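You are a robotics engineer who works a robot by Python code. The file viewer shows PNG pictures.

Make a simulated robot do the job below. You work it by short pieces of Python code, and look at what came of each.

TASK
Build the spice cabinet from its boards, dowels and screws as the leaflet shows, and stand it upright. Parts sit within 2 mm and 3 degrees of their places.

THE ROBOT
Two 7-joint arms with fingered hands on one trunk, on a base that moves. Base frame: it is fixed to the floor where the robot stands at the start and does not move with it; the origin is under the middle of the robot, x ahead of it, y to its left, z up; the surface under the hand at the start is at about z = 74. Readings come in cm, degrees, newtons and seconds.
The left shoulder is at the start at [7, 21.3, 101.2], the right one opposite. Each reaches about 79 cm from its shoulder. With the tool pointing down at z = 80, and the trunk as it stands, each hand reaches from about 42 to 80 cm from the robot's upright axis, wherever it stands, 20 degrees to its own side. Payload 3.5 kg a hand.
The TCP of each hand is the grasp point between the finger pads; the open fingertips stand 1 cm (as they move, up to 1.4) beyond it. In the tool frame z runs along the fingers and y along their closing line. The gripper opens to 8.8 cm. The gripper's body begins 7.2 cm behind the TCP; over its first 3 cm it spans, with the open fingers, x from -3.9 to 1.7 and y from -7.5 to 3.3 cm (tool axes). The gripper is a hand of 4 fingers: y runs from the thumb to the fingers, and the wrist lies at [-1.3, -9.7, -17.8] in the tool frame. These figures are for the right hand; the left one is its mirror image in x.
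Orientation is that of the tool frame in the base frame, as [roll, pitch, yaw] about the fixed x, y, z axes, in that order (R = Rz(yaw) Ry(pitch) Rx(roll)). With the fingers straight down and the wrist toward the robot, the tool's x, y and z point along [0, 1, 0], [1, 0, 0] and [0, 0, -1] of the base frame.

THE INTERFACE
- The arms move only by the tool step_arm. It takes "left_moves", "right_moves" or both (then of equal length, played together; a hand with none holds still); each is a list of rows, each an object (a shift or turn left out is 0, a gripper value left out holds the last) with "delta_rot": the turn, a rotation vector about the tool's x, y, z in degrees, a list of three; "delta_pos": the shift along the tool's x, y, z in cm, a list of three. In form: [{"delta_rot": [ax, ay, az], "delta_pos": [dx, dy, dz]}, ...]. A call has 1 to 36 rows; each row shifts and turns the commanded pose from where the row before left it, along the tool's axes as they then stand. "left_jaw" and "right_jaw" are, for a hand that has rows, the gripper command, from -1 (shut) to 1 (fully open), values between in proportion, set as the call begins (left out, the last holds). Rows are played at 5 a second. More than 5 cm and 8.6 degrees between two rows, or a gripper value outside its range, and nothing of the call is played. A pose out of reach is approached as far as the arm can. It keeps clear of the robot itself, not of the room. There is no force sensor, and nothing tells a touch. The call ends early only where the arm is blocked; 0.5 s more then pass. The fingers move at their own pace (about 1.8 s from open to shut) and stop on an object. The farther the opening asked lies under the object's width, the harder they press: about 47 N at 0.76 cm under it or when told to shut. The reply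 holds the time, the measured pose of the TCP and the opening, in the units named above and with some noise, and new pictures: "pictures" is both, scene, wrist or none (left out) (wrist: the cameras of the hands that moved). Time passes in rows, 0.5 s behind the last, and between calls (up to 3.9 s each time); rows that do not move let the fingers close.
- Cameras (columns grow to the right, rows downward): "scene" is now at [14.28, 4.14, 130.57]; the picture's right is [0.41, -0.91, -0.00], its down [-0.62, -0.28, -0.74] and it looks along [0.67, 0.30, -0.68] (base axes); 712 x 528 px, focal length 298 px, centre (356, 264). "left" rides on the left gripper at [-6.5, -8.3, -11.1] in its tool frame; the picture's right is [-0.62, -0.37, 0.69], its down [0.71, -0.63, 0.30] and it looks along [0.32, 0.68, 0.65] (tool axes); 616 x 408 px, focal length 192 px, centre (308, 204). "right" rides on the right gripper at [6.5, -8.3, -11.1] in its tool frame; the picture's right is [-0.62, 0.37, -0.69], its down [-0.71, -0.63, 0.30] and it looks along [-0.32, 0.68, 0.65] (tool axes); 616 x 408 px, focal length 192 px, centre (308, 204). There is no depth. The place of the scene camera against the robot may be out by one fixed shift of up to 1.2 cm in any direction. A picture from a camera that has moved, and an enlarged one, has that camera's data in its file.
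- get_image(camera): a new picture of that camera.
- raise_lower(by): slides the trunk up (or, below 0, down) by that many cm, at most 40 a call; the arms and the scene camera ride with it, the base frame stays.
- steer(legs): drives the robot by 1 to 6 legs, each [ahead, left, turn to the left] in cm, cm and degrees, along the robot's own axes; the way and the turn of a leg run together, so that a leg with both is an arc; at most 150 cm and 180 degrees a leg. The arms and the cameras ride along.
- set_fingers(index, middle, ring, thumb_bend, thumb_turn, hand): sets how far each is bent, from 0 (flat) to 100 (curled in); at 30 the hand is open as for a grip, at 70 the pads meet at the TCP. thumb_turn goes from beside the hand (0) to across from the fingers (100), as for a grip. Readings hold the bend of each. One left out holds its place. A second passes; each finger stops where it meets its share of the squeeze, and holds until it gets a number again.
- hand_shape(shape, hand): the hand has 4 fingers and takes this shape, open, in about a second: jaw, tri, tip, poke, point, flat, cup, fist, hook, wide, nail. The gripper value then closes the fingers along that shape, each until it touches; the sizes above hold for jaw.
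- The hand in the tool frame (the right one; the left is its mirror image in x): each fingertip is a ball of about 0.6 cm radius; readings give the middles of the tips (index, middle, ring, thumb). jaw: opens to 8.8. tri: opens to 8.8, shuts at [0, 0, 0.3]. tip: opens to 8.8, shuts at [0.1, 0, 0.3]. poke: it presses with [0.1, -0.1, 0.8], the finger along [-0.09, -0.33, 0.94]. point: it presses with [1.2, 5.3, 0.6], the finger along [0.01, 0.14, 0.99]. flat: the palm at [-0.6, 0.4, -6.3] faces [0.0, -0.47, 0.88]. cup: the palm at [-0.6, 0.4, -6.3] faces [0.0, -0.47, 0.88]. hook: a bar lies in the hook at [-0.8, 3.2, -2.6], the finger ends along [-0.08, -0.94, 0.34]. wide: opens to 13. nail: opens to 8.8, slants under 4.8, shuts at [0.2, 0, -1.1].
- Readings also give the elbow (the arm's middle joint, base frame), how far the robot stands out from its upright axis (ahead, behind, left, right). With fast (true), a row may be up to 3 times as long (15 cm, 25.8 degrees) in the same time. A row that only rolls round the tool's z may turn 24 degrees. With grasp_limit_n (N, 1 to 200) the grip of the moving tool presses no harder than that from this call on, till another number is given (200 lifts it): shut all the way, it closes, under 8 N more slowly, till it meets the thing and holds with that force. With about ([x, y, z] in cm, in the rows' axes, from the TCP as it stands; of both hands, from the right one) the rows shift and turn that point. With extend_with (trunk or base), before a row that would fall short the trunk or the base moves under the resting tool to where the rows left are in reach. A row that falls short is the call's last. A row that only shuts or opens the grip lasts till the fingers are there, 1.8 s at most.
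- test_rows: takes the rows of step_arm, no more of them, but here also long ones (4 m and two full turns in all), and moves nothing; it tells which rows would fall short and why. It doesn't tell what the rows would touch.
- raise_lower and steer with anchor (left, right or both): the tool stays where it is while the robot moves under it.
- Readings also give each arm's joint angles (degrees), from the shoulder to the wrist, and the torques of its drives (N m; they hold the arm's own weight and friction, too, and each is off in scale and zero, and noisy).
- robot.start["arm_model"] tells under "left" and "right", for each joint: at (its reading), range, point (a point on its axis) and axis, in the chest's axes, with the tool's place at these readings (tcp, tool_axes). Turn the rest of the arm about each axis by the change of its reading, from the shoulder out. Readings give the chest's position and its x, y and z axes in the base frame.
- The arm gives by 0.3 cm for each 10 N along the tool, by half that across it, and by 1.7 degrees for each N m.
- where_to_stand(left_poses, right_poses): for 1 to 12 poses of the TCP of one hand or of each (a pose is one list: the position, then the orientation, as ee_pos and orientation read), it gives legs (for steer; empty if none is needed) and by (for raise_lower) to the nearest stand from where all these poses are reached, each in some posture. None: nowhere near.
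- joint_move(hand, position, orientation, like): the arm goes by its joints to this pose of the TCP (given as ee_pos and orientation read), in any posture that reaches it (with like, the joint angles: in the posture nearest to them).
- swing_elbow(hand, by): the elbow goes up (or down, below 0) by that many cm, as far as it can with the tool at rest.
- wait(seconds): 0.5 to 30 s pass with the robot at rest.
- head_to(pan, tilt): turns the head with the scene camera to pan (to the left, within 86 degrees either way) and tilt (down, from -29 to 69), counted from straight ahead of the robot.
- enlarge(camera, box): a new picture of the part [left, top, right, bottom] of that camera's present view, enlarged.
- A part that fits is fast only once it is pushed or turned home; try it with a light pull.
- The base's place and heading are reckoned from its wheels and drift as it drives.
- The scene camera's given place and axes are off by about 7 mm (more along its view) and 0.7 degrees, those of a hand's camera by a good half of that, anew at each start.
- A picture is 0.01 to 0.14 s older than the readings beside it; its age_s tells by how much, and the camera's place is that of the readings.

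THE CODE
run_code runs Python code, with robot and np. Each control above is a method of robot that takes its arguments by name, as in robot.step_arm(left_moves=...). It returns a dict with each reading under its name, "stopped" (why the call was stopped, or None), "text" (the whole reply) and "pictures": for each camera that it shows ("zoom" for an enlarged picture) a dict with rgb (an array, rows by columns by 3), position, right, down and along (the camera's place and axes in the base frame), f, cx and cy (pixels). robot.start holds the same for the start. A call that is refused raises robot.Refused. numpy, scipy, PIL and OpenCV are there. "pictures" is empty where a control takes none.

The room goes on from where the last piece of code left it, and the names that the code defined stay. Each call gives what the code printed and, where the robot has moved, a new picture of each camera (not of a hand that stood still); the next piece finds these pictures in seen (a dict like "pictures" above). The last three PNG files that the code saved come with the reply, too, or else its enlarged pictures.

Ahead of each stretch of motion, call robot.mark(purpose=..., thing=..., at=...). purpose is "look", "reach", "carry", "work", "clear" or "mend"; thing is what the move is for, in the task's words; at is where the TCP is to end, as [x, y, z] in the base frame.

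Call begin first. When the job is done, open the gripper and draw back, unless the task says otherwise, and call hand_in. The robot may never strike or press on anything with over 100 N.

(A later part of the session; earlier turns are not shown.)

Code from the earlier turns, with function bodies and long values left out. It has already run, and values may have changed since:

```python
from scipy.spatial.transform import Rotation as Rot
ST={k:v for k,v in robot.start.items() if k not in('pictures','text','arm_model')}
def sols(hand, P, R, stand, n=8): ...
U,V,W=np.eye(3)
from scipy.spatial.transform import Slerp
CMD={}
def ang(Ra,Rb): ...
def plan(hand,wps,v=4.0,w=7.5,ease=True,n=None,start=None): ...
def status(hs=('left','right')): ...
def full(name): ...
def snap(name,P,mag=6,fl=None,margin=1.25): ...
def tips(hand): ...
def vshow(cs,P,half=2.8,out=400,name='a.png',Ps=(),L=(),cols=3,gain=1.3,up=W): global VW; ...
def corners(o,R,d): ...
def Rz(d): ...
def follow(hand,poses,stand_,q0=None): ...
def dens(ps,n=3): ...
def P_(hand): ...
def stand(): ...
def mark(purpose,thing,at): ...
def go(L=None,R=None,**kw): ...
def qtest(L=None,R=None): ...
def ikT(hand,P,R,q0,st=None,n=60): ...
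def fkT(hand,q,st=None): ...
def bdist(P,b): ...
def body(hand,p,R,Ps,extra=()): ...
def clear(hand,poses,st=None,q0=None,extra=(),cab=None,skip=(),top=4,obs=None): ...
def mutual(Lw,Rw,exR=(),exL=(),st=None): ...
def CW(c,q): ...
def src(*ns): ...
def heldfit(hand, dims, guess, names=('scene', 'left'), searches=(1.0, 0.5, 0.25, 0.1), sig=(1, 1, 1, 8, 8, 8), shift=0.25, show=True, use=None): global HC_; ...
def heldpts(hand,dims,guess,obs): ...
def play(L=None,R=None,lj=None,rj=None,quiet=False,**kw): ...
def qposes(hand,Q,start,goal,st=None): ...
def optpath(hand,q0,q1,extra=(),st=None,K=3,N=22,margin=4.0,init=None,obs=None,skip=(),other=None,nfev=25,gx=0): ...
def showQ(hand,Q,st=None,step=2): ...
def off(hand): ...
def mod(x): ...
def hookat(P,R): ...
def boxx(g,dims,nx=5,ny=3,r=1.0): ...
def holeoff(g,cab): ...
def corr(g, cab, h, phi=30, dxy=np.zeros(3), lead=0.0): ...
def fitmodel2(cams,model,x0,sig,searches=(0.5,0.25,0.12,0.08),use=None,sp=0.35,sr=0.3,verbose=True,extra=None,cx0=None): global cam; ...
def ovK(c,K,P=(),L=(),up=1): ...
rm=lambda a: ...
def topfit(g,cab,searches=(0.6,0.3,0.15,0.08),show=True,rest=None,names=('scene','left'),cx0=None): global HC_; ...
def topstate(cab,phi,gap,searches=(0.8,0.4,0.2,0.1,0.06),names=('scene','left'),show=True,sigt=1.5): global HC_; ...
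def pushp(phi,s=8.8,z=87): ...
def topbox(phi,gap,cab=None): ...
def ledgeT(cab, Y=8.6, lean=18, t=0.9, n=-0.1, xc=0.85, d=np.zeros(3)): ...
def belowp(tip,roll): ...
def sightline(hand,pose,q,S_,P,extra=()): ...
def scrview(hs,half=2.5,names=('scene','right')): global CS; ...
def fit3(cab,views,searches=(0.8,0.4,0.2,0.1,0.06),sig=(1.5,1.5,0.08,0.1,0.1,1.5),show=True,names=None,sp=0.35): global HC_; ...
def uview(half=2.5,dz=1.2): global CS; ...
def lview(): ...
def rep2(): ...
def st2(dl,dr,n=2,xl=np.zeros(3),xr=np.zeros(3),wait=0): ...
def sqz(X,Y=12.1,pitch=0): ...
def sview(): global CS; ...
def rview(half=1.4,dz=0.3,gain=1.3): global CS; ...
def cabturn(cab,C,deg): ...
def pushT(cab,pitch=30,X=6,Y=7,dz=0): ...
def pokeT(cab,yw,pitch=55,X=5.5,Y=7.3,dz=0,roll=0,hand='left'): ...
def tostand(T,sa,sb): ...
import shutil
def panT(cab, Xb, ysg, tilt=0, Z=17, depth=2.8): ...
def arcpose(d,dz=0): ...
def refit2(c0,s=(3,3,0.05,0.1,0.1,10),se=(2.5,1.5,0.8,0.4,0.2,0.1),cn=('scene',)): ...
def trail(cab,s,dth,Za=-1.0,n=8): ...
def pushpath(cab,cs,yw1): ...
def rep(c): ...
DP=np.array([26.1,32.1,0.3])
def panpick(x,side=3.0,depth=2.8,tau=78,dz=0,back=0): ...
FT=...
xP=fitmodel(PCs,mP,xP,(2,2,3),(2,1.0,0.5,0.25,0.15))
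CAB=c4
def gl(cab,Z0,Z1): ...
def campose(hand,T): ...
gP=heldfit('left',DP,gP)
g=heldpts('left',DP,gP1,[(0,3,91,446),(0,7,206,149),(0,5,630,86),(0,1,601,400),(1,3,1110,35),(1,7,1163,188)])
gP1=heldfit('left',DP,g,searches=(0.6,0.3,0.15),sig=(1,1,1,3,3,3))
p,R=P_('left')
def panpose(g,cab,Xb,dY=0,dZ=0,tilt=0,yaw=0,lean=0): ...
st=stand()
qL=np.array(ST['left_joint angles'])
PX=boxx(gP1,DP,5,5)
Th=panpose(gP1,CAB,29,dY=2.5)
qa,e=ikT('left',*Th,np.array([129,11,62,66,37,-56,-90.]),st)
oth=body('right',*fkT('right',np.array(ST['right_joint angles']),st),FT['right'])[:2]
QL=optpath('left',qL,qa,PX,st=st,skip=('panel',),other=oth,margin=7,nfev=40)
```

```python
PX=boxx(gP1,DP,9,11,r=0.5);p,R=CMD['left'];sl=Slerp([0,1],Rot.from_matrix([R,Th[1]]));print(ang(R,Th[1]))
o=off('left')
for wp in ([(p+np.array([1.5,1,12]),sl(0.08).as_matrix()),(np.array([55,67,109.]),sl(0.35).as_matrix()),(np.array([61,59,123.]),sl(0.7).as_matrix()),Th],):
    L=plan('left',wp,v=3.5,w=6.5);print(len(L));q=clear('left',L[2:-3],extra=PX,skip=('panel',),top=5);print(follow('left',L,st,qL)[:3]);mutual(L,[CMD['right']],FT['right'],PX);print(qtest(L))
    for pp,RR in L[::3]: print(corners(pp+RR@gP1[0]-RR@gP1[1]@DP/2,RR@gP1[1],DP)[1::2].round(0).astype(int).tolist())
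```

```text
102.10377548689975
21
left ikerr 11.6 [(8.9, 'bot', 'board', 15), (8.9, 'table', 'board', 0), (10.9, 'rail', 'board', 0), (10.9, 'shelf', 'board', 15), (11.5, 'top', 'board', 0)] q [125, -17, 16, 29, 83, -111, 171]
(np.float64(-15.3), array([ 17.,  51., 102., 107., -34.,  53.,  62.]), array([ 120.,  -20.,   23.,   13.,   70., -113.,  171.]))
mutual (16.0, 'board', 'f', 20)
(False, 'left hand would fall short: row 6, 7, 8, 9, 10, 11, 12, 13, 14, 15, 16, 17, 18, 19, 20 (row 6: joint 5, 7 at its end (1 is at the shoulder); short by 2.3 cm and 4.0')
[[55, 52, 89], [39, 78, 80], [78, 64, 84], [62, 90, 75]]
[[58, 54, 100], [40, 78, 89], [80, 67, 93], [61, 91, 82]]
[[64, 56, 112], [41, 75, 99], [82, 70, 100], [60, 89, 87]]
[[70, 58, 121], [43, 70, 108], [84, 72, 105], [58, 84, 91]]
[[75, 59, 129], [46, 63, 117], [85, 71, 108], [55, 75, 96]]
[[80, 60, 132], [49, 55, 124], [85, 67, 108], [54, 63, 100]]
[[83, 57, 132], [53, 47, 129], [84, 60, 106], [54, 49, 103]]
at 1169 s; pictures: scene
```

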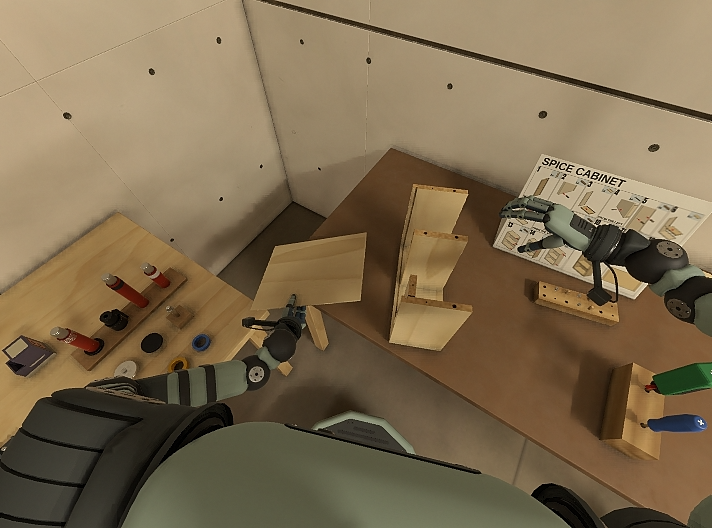

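```python
PX=boxx(gP1,DP,6,7,r=0.8)
Q0=[qL*(1-t)+qa*t for t in np.linspace(0,1,11)];showQ('left',Q0,st,1)
res=[]
for init in ([[25,50,112,100,-25,15,20],[60,45,100,95,-5,-15,-20],[100,25,75,80,15,-50,-60]],[[30,40,105,90,-30,10,30],[70,30,85,80,-10,-25,-10],[105,15,62,68,10,-55,-55]]):
    QL=optpath('left',qL,qa,PX,st=st,skip=('panel',),other=oth,margin=4,nfev=40,init=init);res.append(QL);showQ('left',QL,st,3)
    clear('left',[fkT('left',q,st)[:2] for q in QL[2:-2]],st,QL[2],PX,skip=('panel',))
```

```text
[48. 69. 81.] x [ 0.51 -0.86 -0.01] z [ 0.86  0.5  -0.11] el [ 12.  70. 105.] [4, 44, 118, 102, -36, 48, 50]
[59. 62. 86.] x [ 0.12 -0.98 -0.15] z [0.99 0.11 0.1 ] el [ 17.  70. 104.] [17, 40, 110, 97, -31, 35, 35]
[66. 55. 92.] x [-0.2  -0.89 -0.41] z [ 0.92 -0.32  0.24] el [ 22.  70. 106.] [29, 36, 103, 93, -25, 22, 21]
[70. 48. 97.] x [-0.35 -0.62 -0.7 ] z [ 0.67 -0.69  0.27] el [ 28.  70. 108.] [42, 32, 96, 88, -19, 10, 7]
[ 71.  42. 102.] x [-0.29 -0.25 -0.92] z [ 0.35 -0.93  0.14] el [ 32.  70. 112.] [55, 28, 89, 83, -14, -3, -7]
[ 71.  38. 105.] x [-0.06  0.11 -0.99] z [ 0.04 -0.99 -0.11] el [ 36.  69. 116.] [67, 24, 82, 78, -8, -16, -21]
[ 70.  36. 107.] x [ 0.26  0.36 -0.89] z [-0.17 -0.9  -0.41] el [ 39.  68. 122.] [80, 20, 75, 73, -3, -29, -35]
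[ 69.  37. 110.] x [ 0.57  0.46 -0.68] z [-0.26 -0.68 -0.68] el [ 41.  67. 128.] [93, 15, 68, 68, 3, -41, -49]
[ 68.  40. 114.] x [ 0.8   0.43 -0.42] z [-0.24 -0.42 -0.88] el [ 41.  65. 134.] [105, 11, 61, 63, 8, -54, -63]
[ 68.  44. 120.] x [ 0.93  0.3  -0.2 ] z [-0.16 -0.15 -0.98] el [ 40.  62. 140.] [118, 7, 54, 59, 14, -67, -78]
[ 66.  48. 128.] x [ 0.99  0.13 -0.03] z [-0.04  0.06 -1.  ] el [ 38.  59. 145.] [131, 3, 47, 54, 19, -80, -92]
cost 41.0 [[11, 62, 98, 99, -63, 3, 14], [54, 69, 78, 95, -49, -26, -12], [103, 53, 66, 82, -7, -57, -46]]
[48. 69. 81.] x [ 0.51 -0.86 -0.01] z [ 0.86  0.5  -0.11] el [ 12.  70. 105.] [4, 44, 118, 102, -36, 48, 50]
[47. 72. 87.] x [ 0.22 -0.92 -0.34] z [0.96 0.14 0.25] el [ 10.  73. 108.] [5, 55, 106, 100, -54, 20, 28]
[48. 72. 96.] x [ 0.06 -0.68 -0.73] z [ 0.86 -0.34  0.39] el [ 11.  76. 112.] [15, 64, 95, 98, -63, -2, 10]
[ 52.  70. 104.] x [ 0.09 -0.3  -0.95] z [ 0.62 -0.73  0.29] el [ 14.  79. 117.] [39, 68, 83, 96, -58, -18, -4]
[ 57.  66. 112.] x [ 0.26  0.12 -0.96] z [ 0.31 -0.95 -0.04] el [ 18.  80. 122.] [69, 67, 74, 92, -38, -35, -20]
[ 60.  62. 120.] x [ 0.53  0.41 -0.74] z [ 0.01 -0.88 -0.48] el [ 24.  80. 129.] [97, 58, 68, 85, -13, -53, -40]
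[ 63.  56. 124.] x [ 0.82  0.42 -0.39] z [-0.15 -0.5  -0.85] el [ 32.  74. 138.] [117, 35, 59, 71, 6, -68, -65]
[ 66.  48. 128.] x [ 0.99  0.13 -0.03] z [-0.04  0.06 -1.  ] el [ 38.  59. 145.] [131, 3, 47, 54, 19, -80, -92]
left ikerr 0.0 [(3.4, 'shelf', 'board', 17), (3.7, 'rail', 'board', 17), (5.1, 'top', 'board', 17), (7.4, 'bot', 'board', 17)] q [123, 24, 51, 66, 1, -72, -66]
cost 41.5 [[9, 54, 121, 106, -44, 6, 17], [50, 59, 100, 93, -28, -25, -8], [104, 48, 71, 79, 0, -57, -39]]
[48. 69. 81.] x [ 0.51 -0.86 -0.01] z [ 0.86  0.5  -0.11] el [ 12.  70. 105.] [4, 44, 118, 102, -36, 48, 50]
[54. 70. 92.] x [ 0.25 -0.95 -0.17] z [0.93 0.19 0.33] el [ 11.  72. 107.] [4, 50, 122, 106, -43, 23, 30]
[ 57.  68. 103.] x [ 0.1  -0.84 -0.54] z [ 0.78 -0.27  0.57] el [ 12.  74. 109.] [12, 55, 120, 105, -43, 1, 14]
[ 61.  65. 110.] x [ 0.06 -0.48 -0.88] z [ 0.53 -0.73  0.43] el [ 17.  77. 113.] [35, 58, 108, 97, -35, -17, -1]
[ 63.  62. 116.] x [ 0.17 -0.   -0.99] z [ 0.21 -0.98  0.04] el [ 22.  79. 120.] [66, 58, 92, 89, -20, -35, -15]
[ 63.  59. 123.] x [ 0.43  0.37 -0.82] z [-0.07 -0.9  -0.44] el [ 27.  79. 130.] [98, 51, 74, 81, -4, -53, -33]
[ 64.  55. 126.] x [ 0.76  0.47 -0.44] z [-0.19 -0.49 -0.85] el [ 33.  72. 139.] [119, 32, 60, 69, 9, -68, -60]
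[ 66.  48. 128.] x [ 0.99  0.13 -0.03] z [-0.04  0.06 -1.  ] el [ 38.  59. 145.] [131, 3, 47, 54, 19, -80, -92]
left ikerr 0.0 [(3.7, 'rail', 'board', 7), (3.8, 'shelf', 'board', 17), (5.2, 'bot', 'board', 1), (6.2, 'top', 'board', 17)] q [125, 22, 46, 64, -12, -72, -52]
at 1169 s; pictures: none, as the robot has not moved
```

```python
Th=panpose(gP1,CAB,29.5,dY=6);qa,e=ikT('left',*Th,qa,st)
QL=optpath('left',qL,qa,PX,st=st,skip=('panel',),other=oth,margin=5,nfev=30,init=[[11,62,98,99,-63,3,14],[54,69,78,95,-49,-26,-12],[103,53,66,82,-7,-57,-46]])
L=plan('left',qposes('left',QL,CMD['left'],Th,st),v=3.5,w=7);print(len(L));clear('left',L[2:],q0=QL[2],extra=PX,skip=('panel',));mutual(L,[CMD['right']],FT['right'],PX);print(qtest(L))
for pp,RR in L[::3]: print(corners(pp+RR@gP1[0]-RR@gP1[1]@DP/2,RR@gP1[1],DP)[1::2].round(0).astype(int).tolist())
```

```text
cost 40.2 [[20, 67, 93, 98, -55, 4, 17], [59, 68, 77, 87, -41, -33, -12], [105, 49, 59, 73, -13, -64, -46]]
39
left ikerr 0.0 [(4.9, 'rail', 'board', 29), (4.9, 'shelf', 'board', 7), (5.3, 'top', 'board', 33), (6.1, 'bot', 'board', 34)] q [132, 8, 34, 57, -23, -81, -60]
mutual (12.9, 'board', 'f', 23)
(True, 'every row is in reach ')
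[[54, 52, 87], [40, 79, 79], [78, 63, 84], [63, 90, 76]]
[[50, 53, 86], [43, 84, 85], [75, 59, 87], [68, 90, 86]]
[[45, 55, 85], [45, 86, 92], [71, 55, 90], [71, 86, 96]]
[[43, 58, 85], [47, 86, 100], [67, 51, 90], [72, 79, 106]]
[[43, 62, 84], [51, 83, 107], [65, 49, 90], [72, 70, 113]]
[[46, 66, 85], [54, 79, 114], [63, 47, 89], [71, 60, 117]]
[[50, 71, 88], [56, 74, 119], [63, 48, 88], [69, 51, 119]]
[[56, 74, 92], [57, 69, 124], [64, 50, 88], [66, 44, 119]]
[[62, 77, 99], [57, 64, 128], [66, 53, 89], [61, 40, 118]]
[[68, 77, 107], [57, 59, 130], [68, 57, 91], [57, 38, 115]]
[[73, 75, 115], [55, 54, 132], [72, 59, 94], [54, 39, 111]]
[[78, 70, 122], [54, 50, 132], [76, 60, 98], [52, 41, 107]]
[[81, 63, 129], [53, 47, 131], [80, 60, 103], [52, 45, 105]]
at 1169 s; pictures: scene
```

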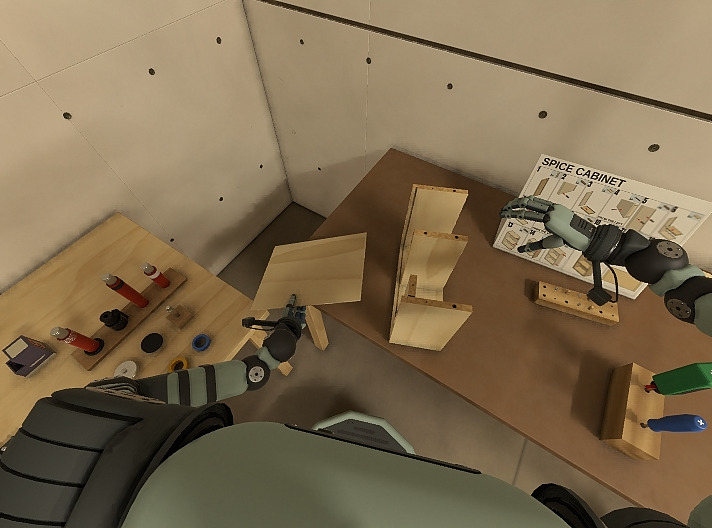

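```python
BOXC={'cabbox':(CW(CAB,(-1.5,0,0)),CAB[1],np.array([26.5,14,34.]))}
best=[]
for init in ([[20,67,93,98,-55,4,17],[59,68,77,87,-41,-33,-12],[105,49,59,73,-13,-64,-46]],[[30,75,90,95,-30,-5,20],[65,75,80,95,-10,-45,-10],[105,45,60,80,10,-70,-60]],[[40,70,70,100,0,10,60],[70,70,70,100,30,-35,-30],[105,45,60,80,30,-65,-75]]):
    Q=optpath('left',qL,qa,PX,st=st,skip=('panel',),other=oth,margin=6,nfev=40,init=init,obs=BOXC)
    F=[fkT('left',q,st)[:2] for q in Q];print('rot',round(sum(ang(a[1],b[1]) for a,b in zip(F[:-1],F[1:]))));clear('left',F[3:-2],st,Q[3],PX,skip=('panel',),obs=BOXC);best.append(Q)
```

```text
cost 41.0 [[18, 65, 99, 91, -51, 2, 20], [52, 67, 83, 73, -46, -45, -5], [103, 50, 57, 67, -18, -74, -43]]
rot 259
left ikerr 0.0 [(5.9, 'cabbox', 'board', 16), (6.2, 'top', 'board', 16), (7.0, 'rail', 'board', 16), (7.3, 'shelf', 'board', 3)] q [122, 24, 39, 59, -32, -80, -46]
cost 40.9 [[27, 69, 88, 96, -50, 5, 21], [67, 71, 69, 81, -39, -41, -7], [108, 50, 54, 71, -11, -71, -46]]
rot 260
left ikerr 0.0 [(5.9, 'cabbox', 'board', 3), (6.1, 'top', 'board', 16), (7.0, 'rail', 'board', 16), (7.4, 'shelf', 'board', 3)] q [125, 25, 41, 63, -16, -78, -57]
cost 42.4 [[30, 82, 99, 112, -22, 14, 23], [84, 83, 83, 104, 17, -25, -17], [118, 50, 63, 81, 29, -58, -58]]
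rot 264
left ikerr 0.0 [(5.8, 'cabbox', 'board', 16), (6.0, 'top', 'board', 16), (6.6, 'rail', 'board', 16), (7.3, 'shelf', 'board', 1)] q [127, 24, 55, 65, 32, -72, -87]
at 1169 s; pictures: none, as the robot has not moved
```

```python
QL=best[1];L=plan('left',qposes('left',QL,CMD['left'],Th,st),v=3.5,w=7.5);print(len(L),qtest(L));n1=len(L)//2
play(L=L[:n1],quiet=True);status(('left',))
g2=heldfit('left',DP,gP1,searches=(2.5,1.2,0.6,0.3),sig=(1,1,1,6,6,6))
```

```text
37 (True, 'every row is in reach ')
left at [ 53.56  74.74 105.44] dev [-0.07  0.16 -0.25] rot [ 0.5 -0.2  0.8] open 0.0 q [40, 74, 106, 86, -22, -41, -17]
fit [ 56.3   66.06 102.46   1.72  -6.51  -2.1 ] n 25 inl 10 edges 6 sd [0.35 0.33 0.35 1.03 1.15 0.63] shift [-0.06 -0.01  0.03  0.02]
in hand [ 2.59 -1.2   9.14] [ 1.8 -1.2  6.7]
at 1173 s; pictures: scene, left, a.png
```

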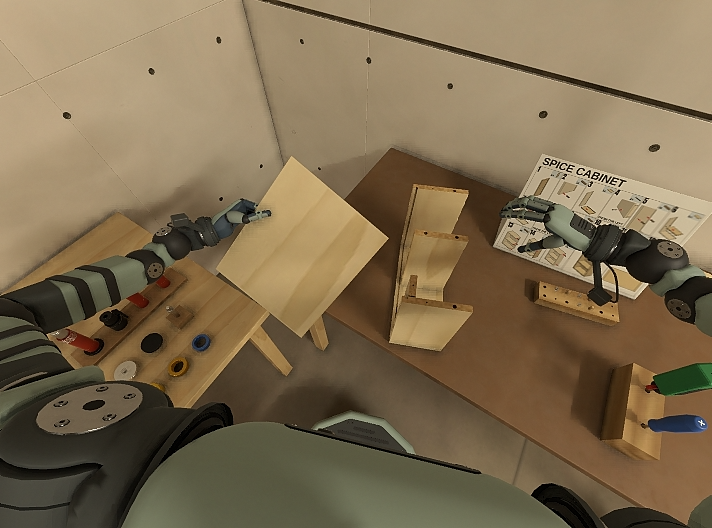

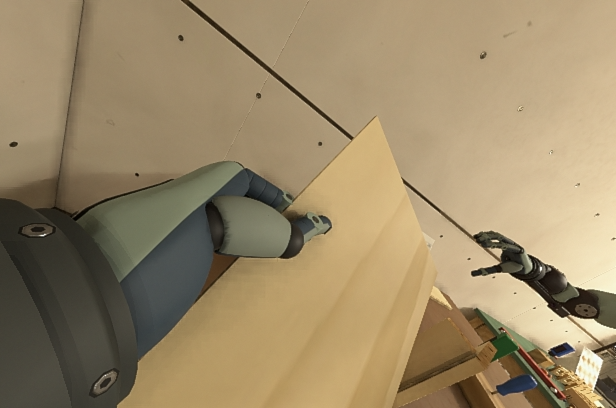

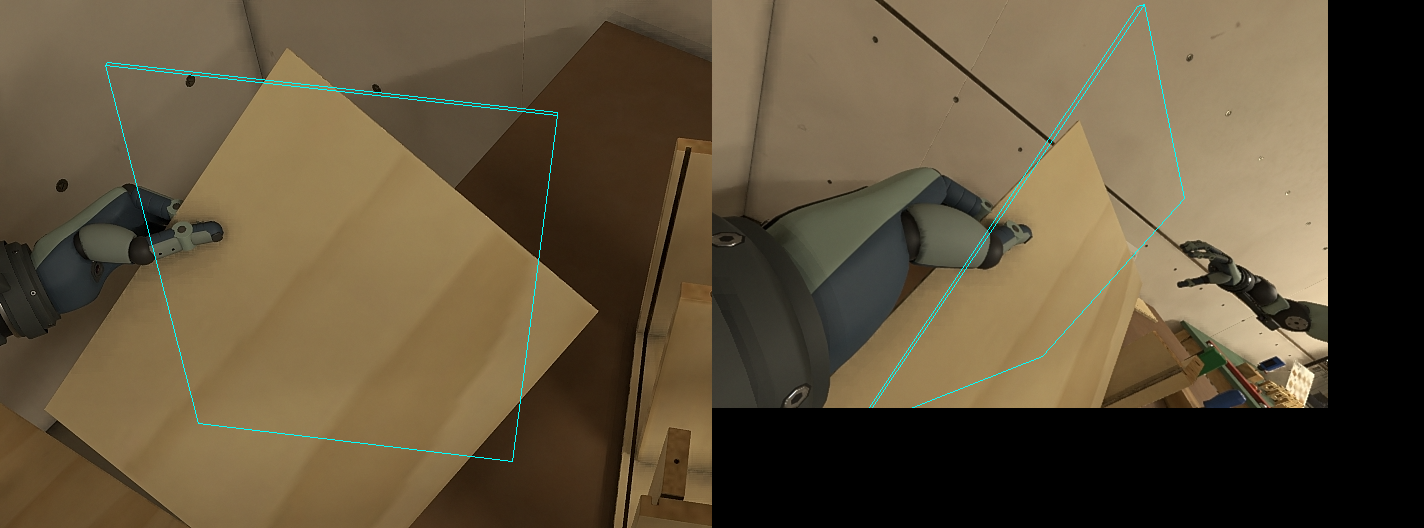

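```python
HC_=[full('scene'),full('left')]
g=heldpts('left',DP,(gP1[0],rm([0,40,0])@gP1[1]),[(0,3,291,156),(0,7,387,238),(0,5,302,337),(0,1,217,270),(1,3,712+377,116),(1,7,712+436,273)])
g2=heldfit('left',DP,g,searches=(0.8,0.4,0.2),sig=(1,1,1,3,3,3));print(np.degrees(Rot.from_matrix(g2[1]@gP1[1].T).as_rotvec()).round(1))
def pancorn(g,T=None):
    p,R=T or P_('left');return corners(p+R@g[0]-R@g[1]@DP/2,R@g[1],DP)[1::2]
print(pancorn(g2).round(1));print('TCP in panel',(g2[1].T@-g2[0]).round(2),'was',(gP1[1].T@-gP1[0]).round(2));p,R=P_('left');print('gravity in panel',(R@g2[1]).T@-W,'tool',R.T@-W);print([(g2[1].T@(R.T@(t-p)-g2[0])).round(1).tolist() for t in tips('left')])
```

```text
pts [ 51.48  66.33  99.86 -27.09  19.94 -11.37] 3.0
fit [ 51.39  66.5  100.15  -0.16   1.43  -0.01] n 343 inl 282 edges 12 sd [0.16 0.14 0.1  0.21 0.21 0.22] shift [0.22 0.1  0.24 0.09]
in hand [ 5.05 -5.43  6.74] [ 0.1  0.5 -1.4]
[ 22.3  23.4 -24.4]
[[ 39.7  82.8  95.1]
 [ 63.   74.2 115.5]
 [ 39.6  58.7  85. ]
 [ 62.9  50.1 105.4]]
TCP in panel [-9.64  2.72 -0.24] was [-9.89  3.06 -0.47]
gravity in panel [ 0.39 -0.63 -0.67] tool [1.   0.01 0.04]
[[-9.7, 3.6, -0.4], [-9.2, 2.0, -0.6], [-8.8, 0.6, -0.9], [-10.0, 3.4, 0.3]]
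at 1173 s; pictures: a.png
```

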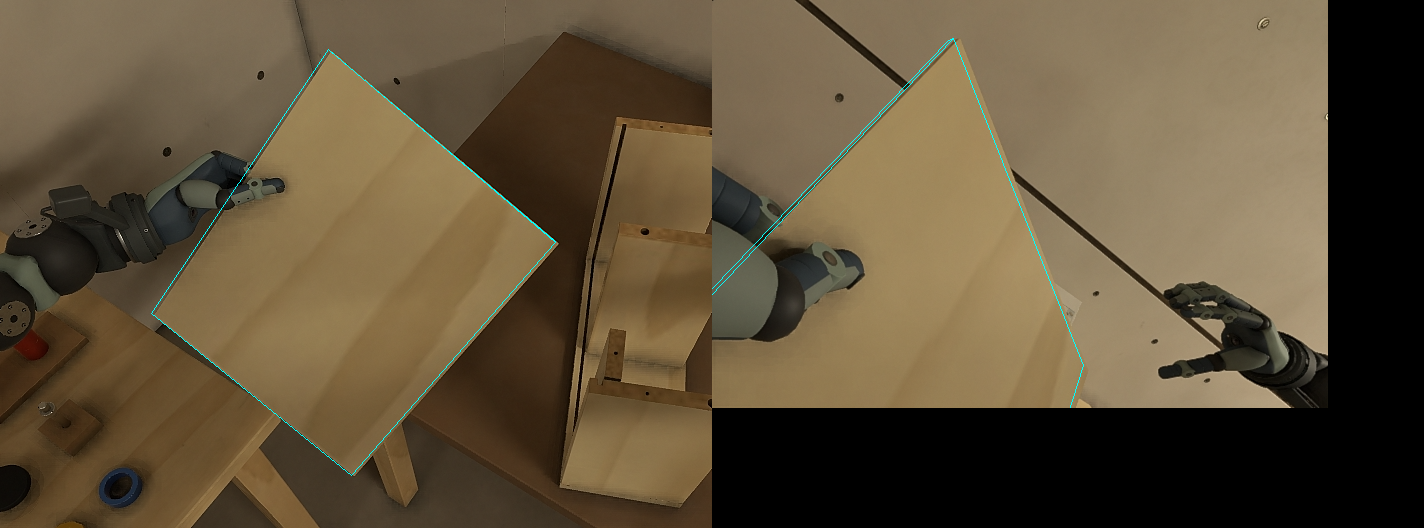

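```python
p,R=P_('left');print(np.round([R.T@(t-p) for t in tips('left')],2),ST['left_bend'])
print('panel axes in tool',g2[1].round(2))
for s in [st,(24,32,21,127.4),(24,34,5,127.4),(25,40,0,127.4),(25,42,-10,127.4)]:
    f=follow('left',dens([panpose(g2,CAB,x) for x in (28,15,1)],2),s);print(s,f and (f[0],f[1].astype(int).tolist(),f[2].astype(int).tolist()))
T=panpose(g2,CAB,28);print(T[0],T[1].round(2),T[0]+T[1]@np.array([1.3,-9.7,-17.8]))
CS=[snap(n,np.array([p+V*7,p-V*7,p+U*7,p-U*7,p+W*7,p-W*7])) for n in ('scene','right')];vshow(CS,p,half=8,out=650)
```

```text
[[-0.48  0.6   0.39]
 [ 0.84 -0.29  0.06]
 [ 2.14 -0.95 -0.38]
 [-0.97  0.07  0.05]] [66.0, 73.0, 75.0, 75.0, 91.0]
panel axes in tool [[ 0.35 -0.66 -0.66]
 [-0.39  0.53 -0.75]
 [ 0.85  0.52 -0.07]]
(np.float64(16.816806729876973), np.float64(28.868214863181162), np.float64(21.414586420879584), 127.38) None
(24, 32, 21, 127.4) (np.float64(10.5), [107, 6, 70, 46, -11, -104, -64], [81, -3, 49, 31, -11, -97, -91])
(24, 34, 5, 127.4) (np.float64(24.4), [114, 31, 57, 70, -41, -91, -38], [92, 21, 34, 62, -41, -76, -71])
(25, 40, 0, 127.4) (np.float64(37.7), [114, 35, 80, 80, 46, -77, -100], [92, 29, 54, 77, 12, -66, -107])
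(25, 42, -10, 127.4) (np.float64(33.8), [136, 39, 29, 92, -45, -70, -41], [104, 30, 19, 86, -41, -55, -76])
[ 67.47  45.92 126.37] [[ 0.87 -0.19 -0.45]
 [-0.33 -0.9  -0.28]
 [-0.35  0.39 -0.85]] [ 78.4   59.18 137.19]
at 1173 s; pictures: a.png
```

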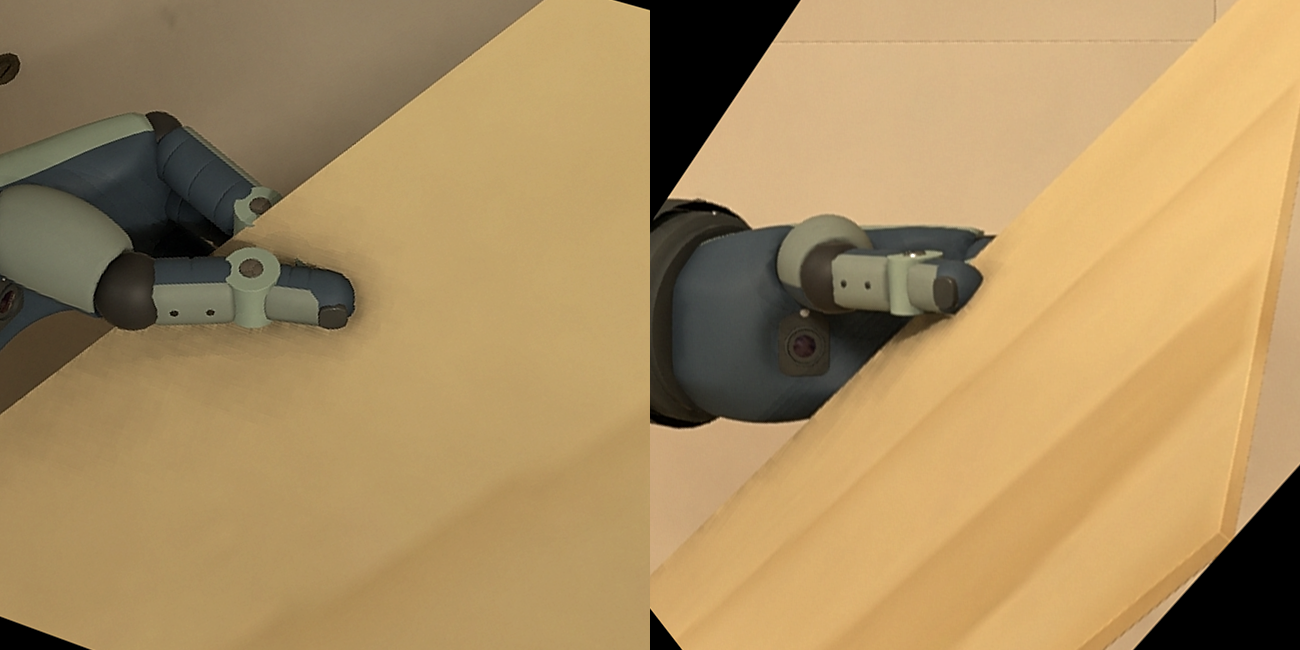

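```python
S8=(24.5,39,2,st[3]);qL=np.array(ST['left_joint angles']);PX=boxx(g2,DP,6,7,r=0.8)
Th=tostand(panpose(g2,CAB,30,dY=6),S8,st);qa,e=ikT('left',*Th,np.array([114,35,70,80,10,-77,-80.]),st);print(Th[0],qa.round(),e,pancorn(g2,Th).round(0).tolist())
QL=optpath('left',qL,qa,PX,st=st,skip=('panel',),other=oth,margin=7,nfev=30,obs=BOXC);showQ('left',QL,st,3)
L=plan('left',qposes('left',QL,CMD['left'],Th,st),v=3,w=6);print(len(L));clear('left',L,extra=PX,skip=('panel',),obs=BOXC);mutual(L,[CMD['right']],FT['right'],PX);print(qtest(L))
for pp,RR in L[::3]: print(pancorn(g2,(pp,RR)).round(0).astype(int).tolist(),'torque',np.cross(g2[0],RR.T@-W).round(1))
```

```text
[ 50.93  54.05 128.37] [125.  42.  62.  86.  12. -86. -78.] 1.8082303863373599e-06 [[64.0, 67.0, 132.0], [41.0, 45.0, 132.0], [64.0, 67.0, 106.0], [41.0, 45.0, 106.0]]
cost 7.7 [[61, 73, 95, 85, -15, -58, -29], [85, 66, 81, 86, -4, -70, -46], [106, 56, 69, 87, 5, -79, -62]]
[ 53.  74. 106.] x [-0.02  0.04 -1.  ] z [ 0.42 -0.9  -0.04] el [ 13.  80. 120.] [40, 74, 106, 86, -22, -41, -17]
[ 53.  72. 110.] x [ 0.13  0.14 -0.98] z [ 0.24 -0.96 -0.11] el [ 14.  80. 121.] [51, 74, 100, 85, -19, -51, -23]
[ 53.  69. 113.] x [ 0.29  0.21 -0.93] z [ 0.07 -0.98 -0.2 ] el [ 16.  80. 122.] [64, 72, 93, 85, -14, -60, -31]
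[ 53.  66. 116.] x [ 0.47  0.25 -0.85] z [-0.09 -0.94 -0.33] el [ 18.  81. 124.] [78, 69, 85, 86, -8, -67, -41]
[ 52.  63. 119.] x [ 0.63  0.24 -0.74] z [-0.21 -0.86 -0.46] el [ 21.  80. 127.] [91, 64, 78, 86, -1, -72, -51]
[ 52.  60. 122.] x [ 0.76  0.19 -0.62] z [-0.3  -0.74 -0.6 ] el [ 24.  80. 131.] [104, 58, 71, 87, 4, -77, -60]
[ 52.  57. 125.] x [ 0.87  0.1  -0.48] z [-0.34 -0.59 -0.73] el [ 26.  78. 135.] [115, 50, 66, 87, 8, -82, -69]
[ 51.  54. 128.] x [ 0.94 -0.02 -0.35] z [-0.33 -0.41 -0.85] el [ 28.  75. 140.] [125, 42, 62, 86, 12, -86, -78]
20
left ikerr 0.0 [(6.2, 'cabbox', 'board', 0), (7.2, 'top', 'board', 3), (7.4, 'rail', 'board', 1), (9.9, 'shelf', 'board', 0)] q [126, 41, 53, 86, -21, -86, -53]
mutual (20.4, 'board', 'f', 1)
(True, 'every row is in reach ')
[[40, 83, 96], [63, 73, 117], [39, 59, 85], [62, 49, 106]] torque [-0.1  6.5  5.3]
[[44, 84, 100], [60, 67, 122], [40, 63, 86], [56, 45, 108]] torque [0.7 5.8 4.2]
[[49, 84, 105], [56, 61, 126], [42, 66, 87], [50, 43, 108]] torque [1.  4.7 3. ]
[[54, 82, 110], [53, 55, 128], [47, 68, 89], [46, 41, 107]] torque [0.9 3.2 1.9]
[[58, 78, 117], [49, 51, 130], [52, 69, 93], [43, 41, 106]] torque [0.4 1.6 1. ]
[[62, 74, 124], [45, 47, 131], [58, 69, 99], [41, 43, 106]] torque [-0.6 -0.2  0.3]
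[[64, 68, 131], [41, 45, 132], [64, 67, 105], [41, 45, 106]] torque [-1.8 -1.7 -0.1]
at 1173 s; pictures: scene
```

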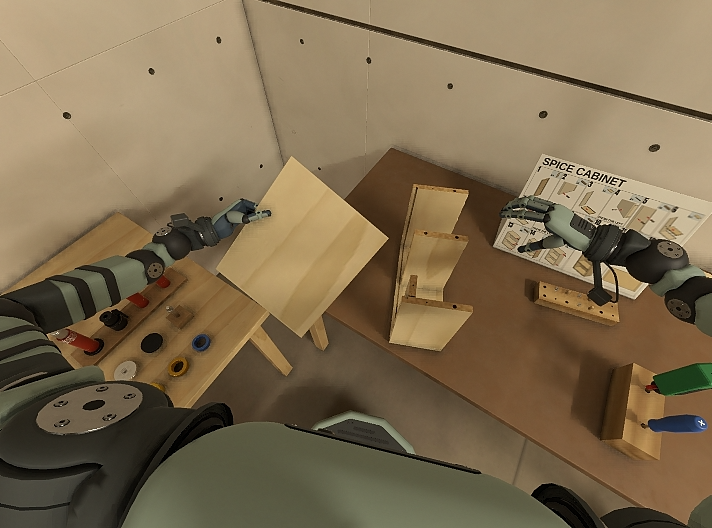

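```python
play(L=L,quiet=True);status(('left',));p,R=P_('left');print(np.round([R.T@(t-p) for t in tips('left')],2),ST['left_bend'])
g3=heldfit('left',DP,g2,names=('scene','left','right'),searches=(2.0,1.0,0.5,0.25),sig=(1,1,1,5,5,5))
```

```text
left at [ 51.45  53.84 128.  ] dev [ 0.53 -0.2  -0.37] rot [0.4 0.3 0.8] open 0.0 q [124, 42, 64, 86, 17, -85, -81]
[[-0.36 -1.22 -0.35]
 [ 0.73 -1.44 -0.61]
 [ 2.09 -0.85 -0.36]
 [-2.19  2.12 -1.31]] [76.0, 78.0, 75.0, 90.0, 86.0]
fit [ 53.21  56.03 117.73   2.76   6.54   2.12] n 48 inl 17 edges 9 sd [0.23 0.3  0.22 0.61 0.38 0.36] shift [ 0.05 -0.14  0.1  -0.01  0.    0.  ]
in hand [ 5.3  -5.72  7.24] [ 1.8 -4.8 -5.4]
at 1177 s; pictures: scene, left, a.png
```

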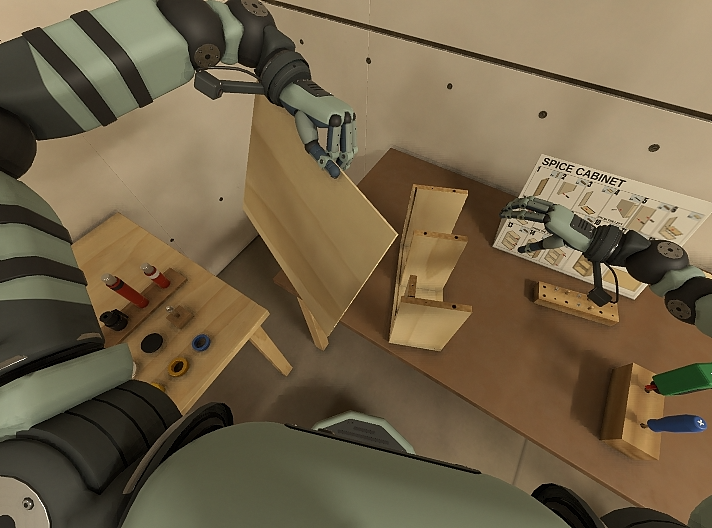

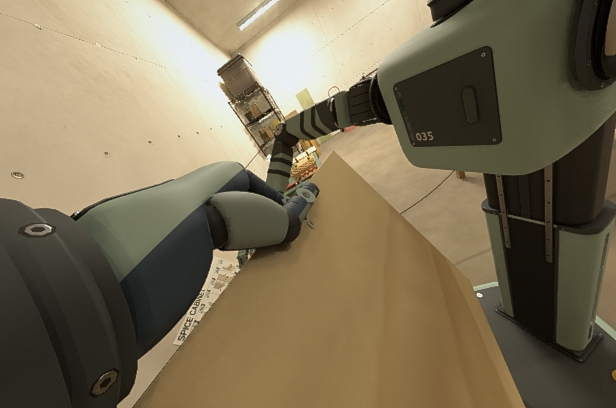

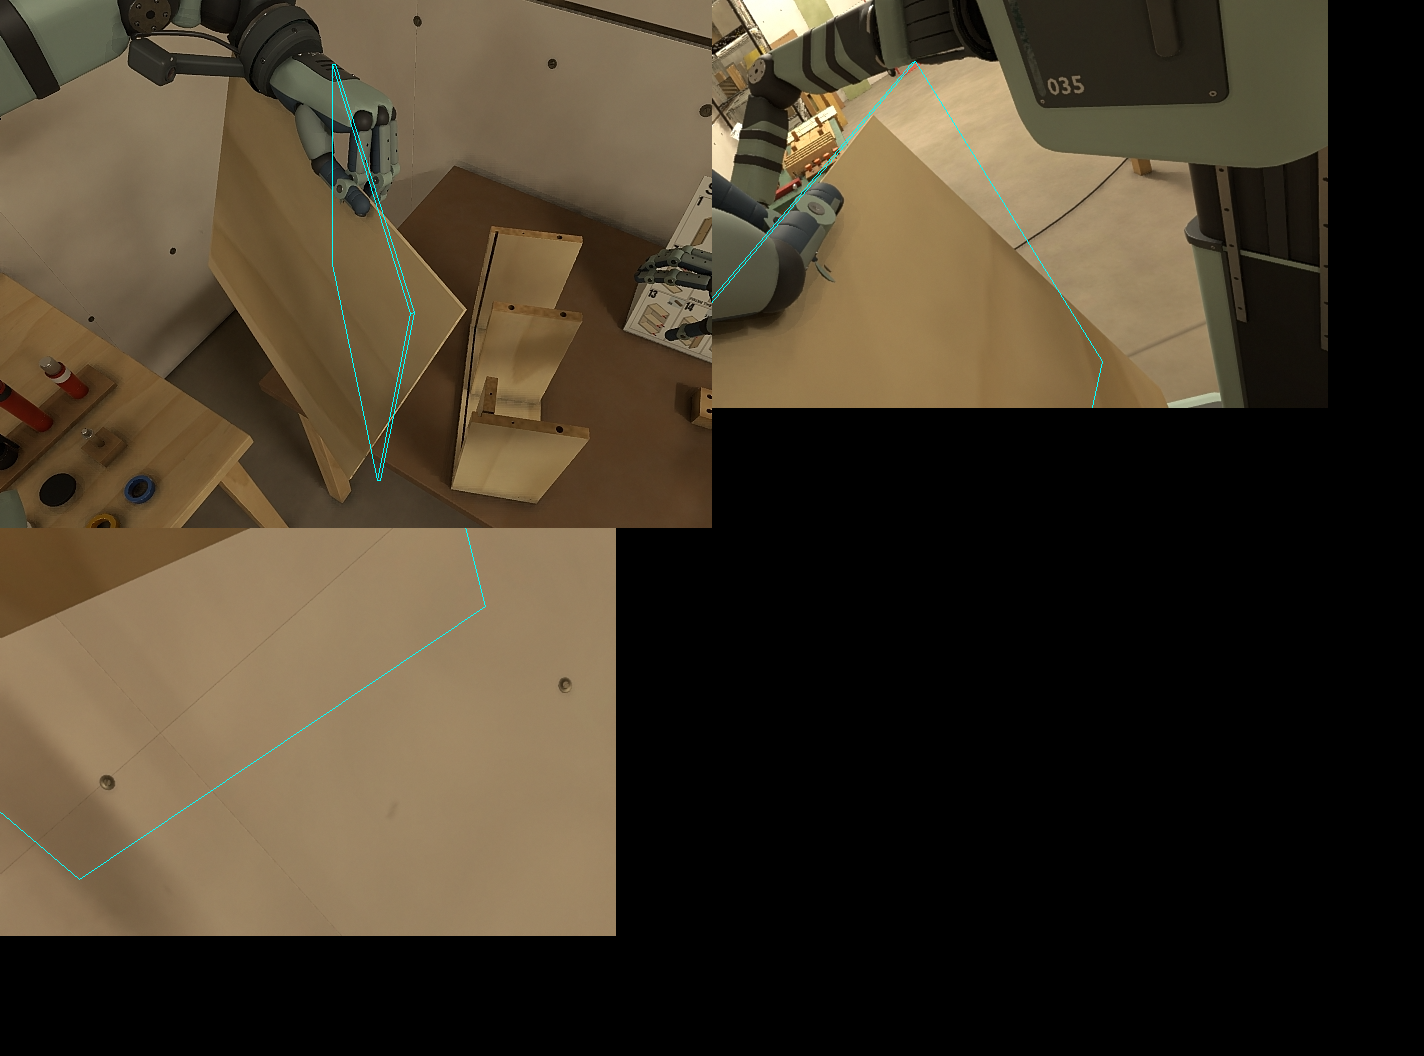

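```python
HC_=[full('scene'),full('left')]
g=heldpts('left',DP,(g2[0],rm([20,0,-25])@g2[1]),[(0,3,397,235),(0,7,328,335),(0,5,244,207),(1,3,712+334,151)])
g3=heldfit('left',DP,g,names=('scene','left','right'),searches=(1.0,0.5,0.25),sig=(1,1,1,4,4,4));shutil.copy('a.png','s1.png')
print(pancorn(g3).round(1));print('TCP in panel',(g3[1].T@-g3[0]).round(2));p,R=P_('left');print('gravity in panel',(R@g3[1]).T@-W,'axes in tool',g3[1].round(2));print([(g3[1].T@(R.T@(t-p)-g3[0])).round(1).tolist() for t in tips('left')])
CS=[snap(n,np.array([p+V*5,p-V*5,p+U*5,p-U*5,p+W*5,p-W*5])) for n in ('scene','left','right')];vshow(CS,p,half=5,out=520)
```

```text
pts [ 48.88  59.64 119.4   -8.55  -1.06  12.85] 2.2
fit [ 48.42  59.78 119.47   0.24   1.01   0.67] n 374 inl 214 edges 16 sd [0.12 0.1  0.07 0.14 0.14 0.14] shift [ 0.25 -0.07  0.03 -0.04 -0.24 -0.13]
in hand [ 0.17 -9.13  5.81] [-0.  -0.6 -1.1]
[[ 57.9  71.7 133.5]
 [ 46.7  41.8 129.6]
 [ 49.8  77.8 109.5]
 [ 38.7  48.  105.5]]
TCP in panel [-10.2    3.42  -1.22]
gravity in panel [ 0.92  0.12 -0.37] axes in tool [[ 0.04 -0.27 -0.96]
 [-0.61  0.75 -0.24]
 [ 0.79  0.6  -0.14]]
[[-9.7, 2.4, -0.5], [-9.8, 1.8, -1.5], [-9.9, 2.0, -3.0], [-12.6, 4.8, 0.6]]
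at 1177 s; pictures: s1.png, a.png
```

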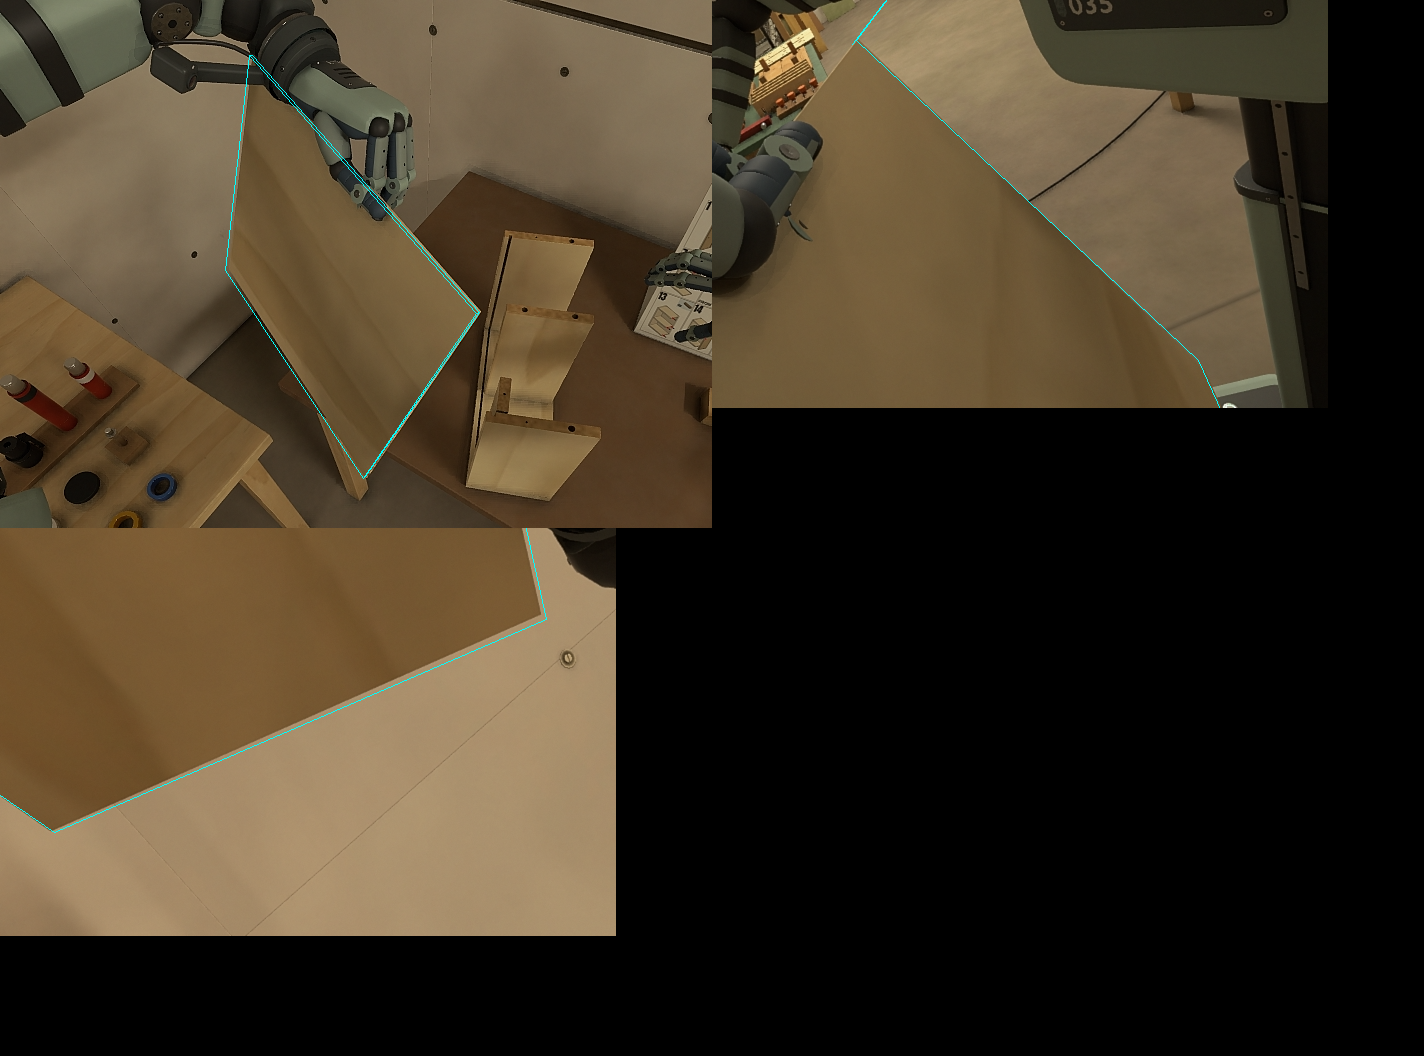

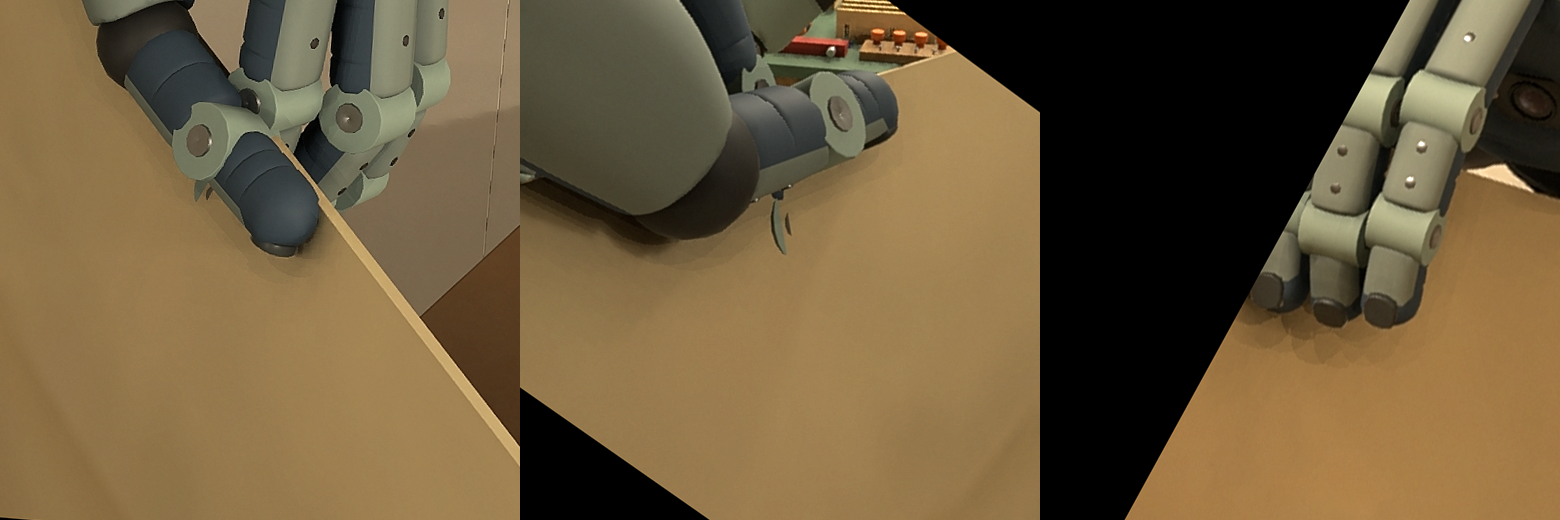

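```python
def panpose(g,cab,Xb,dY=0,dZ=0,tilt=0,yaw=0,lean=0):
    Xc_,Yc_,Zc_=cab[1].T;Rt=rm(Yc_*tilt)@rm(Xc_*yaw)@rm(Zc_*lean)@np.c_[-Xc_,-Zc_,-Yc_];R=Rt@g[1].T
    low=CW(cab,(Xb,13.07+dY,17+dZ));c=low-Rt[:,0]*13.05;return (c-R@g[0],R)
qL=np.array(ST['left_joint angles'])
T=panpose(g3,CAB,29);print(T[0],T[1].round(2),T[0]+T[1]@np.array([1.3,-9.7,-17.8]))
for s in [st,(10,26,21,127.4),(5,24,21,127.4),(10,15,30,127.4),(8,22,15,127.4)]:
    print(s,sols('left',*T,s,n=6)[:2]);f=follow('left',dens([panpose(g3,CAB,x) for x in (29,15,4)],2),s);print('   ',f and (f[0],f[1].astype(int).tolist(),f[2].astype(int).tolist()))
def selfgap(q,g,s):
    p,R,J=fkT('left',q,s);b=(p+R@g[0]-R@g[1]@DP/2,R@g[1],DP);P=np.array([J[3]*(1-f)+J[5]*f for f in (0,.3,.6,.8,1)]);return bdist(P,b).round(1)
print(selfgap(qL,g3,st))
```

```text
[ 72.49  49.74 127.92] [[-0.64  0.59  0.49]
 [ 0.77  0.52  0.37]
 [-0.04  0.61 -0.79]] [ 57.12  39.15 135.92]
(np.float64(16.816806729876973), np.float64(28.868214863181162), np.float64(21.414586420879584), 127.38) [(7, array([  84.,    6.,  107.,   94.,  -20.,  108., -122.]), array([ 43.,  62., 125.])), (6, array([141., -17.,  52.,  84.,  75.,  14.,  26.]), array([ 37.,  48., 148.]))]
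    (np.float64(6.8), [82, 6, 111, 95, -12, 108, -117], [74, 8, 76, 88, -12, 97, -81])
(10, 26, 21, 127.4) [(7, array([129., -16.,  52.,  62.,  70.,  19.,   6.]), array([ 34.,  47., 143.]))]
    (np.float64(8.1), [128, -15, 55, 62, 71, 22, 5], [87, -9, 68, 57, 61, 66, -7])
(5, 24, 21, 127.4) [(10, array([110., -13.,  83.,  36.,  62.,  46., -34.]), array([ 32.,  47., 137.])), (2, array([118., -21.,  48.,  36.,  62.,  16., -10.]), array([ 31.,  43., 138.]))]
    (np.float64(18.1), [92, -3, 115, 53, 34, 77, -78], [77, -5, 80, 47, 17, 67, -59])
(10, 15, 30, 127.4) [(20, array([109.,  -3.,  88.,  53.,  58.,  48., -39.]), array([ 31.,  47., 137.])), (10, array([124., -13.,  51.,  55.,  54.,  20.,  -8.]), array([ 31.,  41., 142.]))]
    (np.float64(24.3), [89, 2, 119, 63, 33, 73, -85], [79, 1, 76, 58, 14, 63, -60])
(8, 22, 15, 127.4) [(14, array([132.,  -9.,  39.,  69.,  62.,  16.,  11.]), array([ 33.,  44., 145.]))]
    (np.float64(23.8), [80, 14, 122, 80, 3, 91, -112], [72, 16, 85, 73, -4, 80, -80])
[29.4 21.2 13.1  8.3  5.6]
at 1177 s; pictures: none, as the robot has not moved
```

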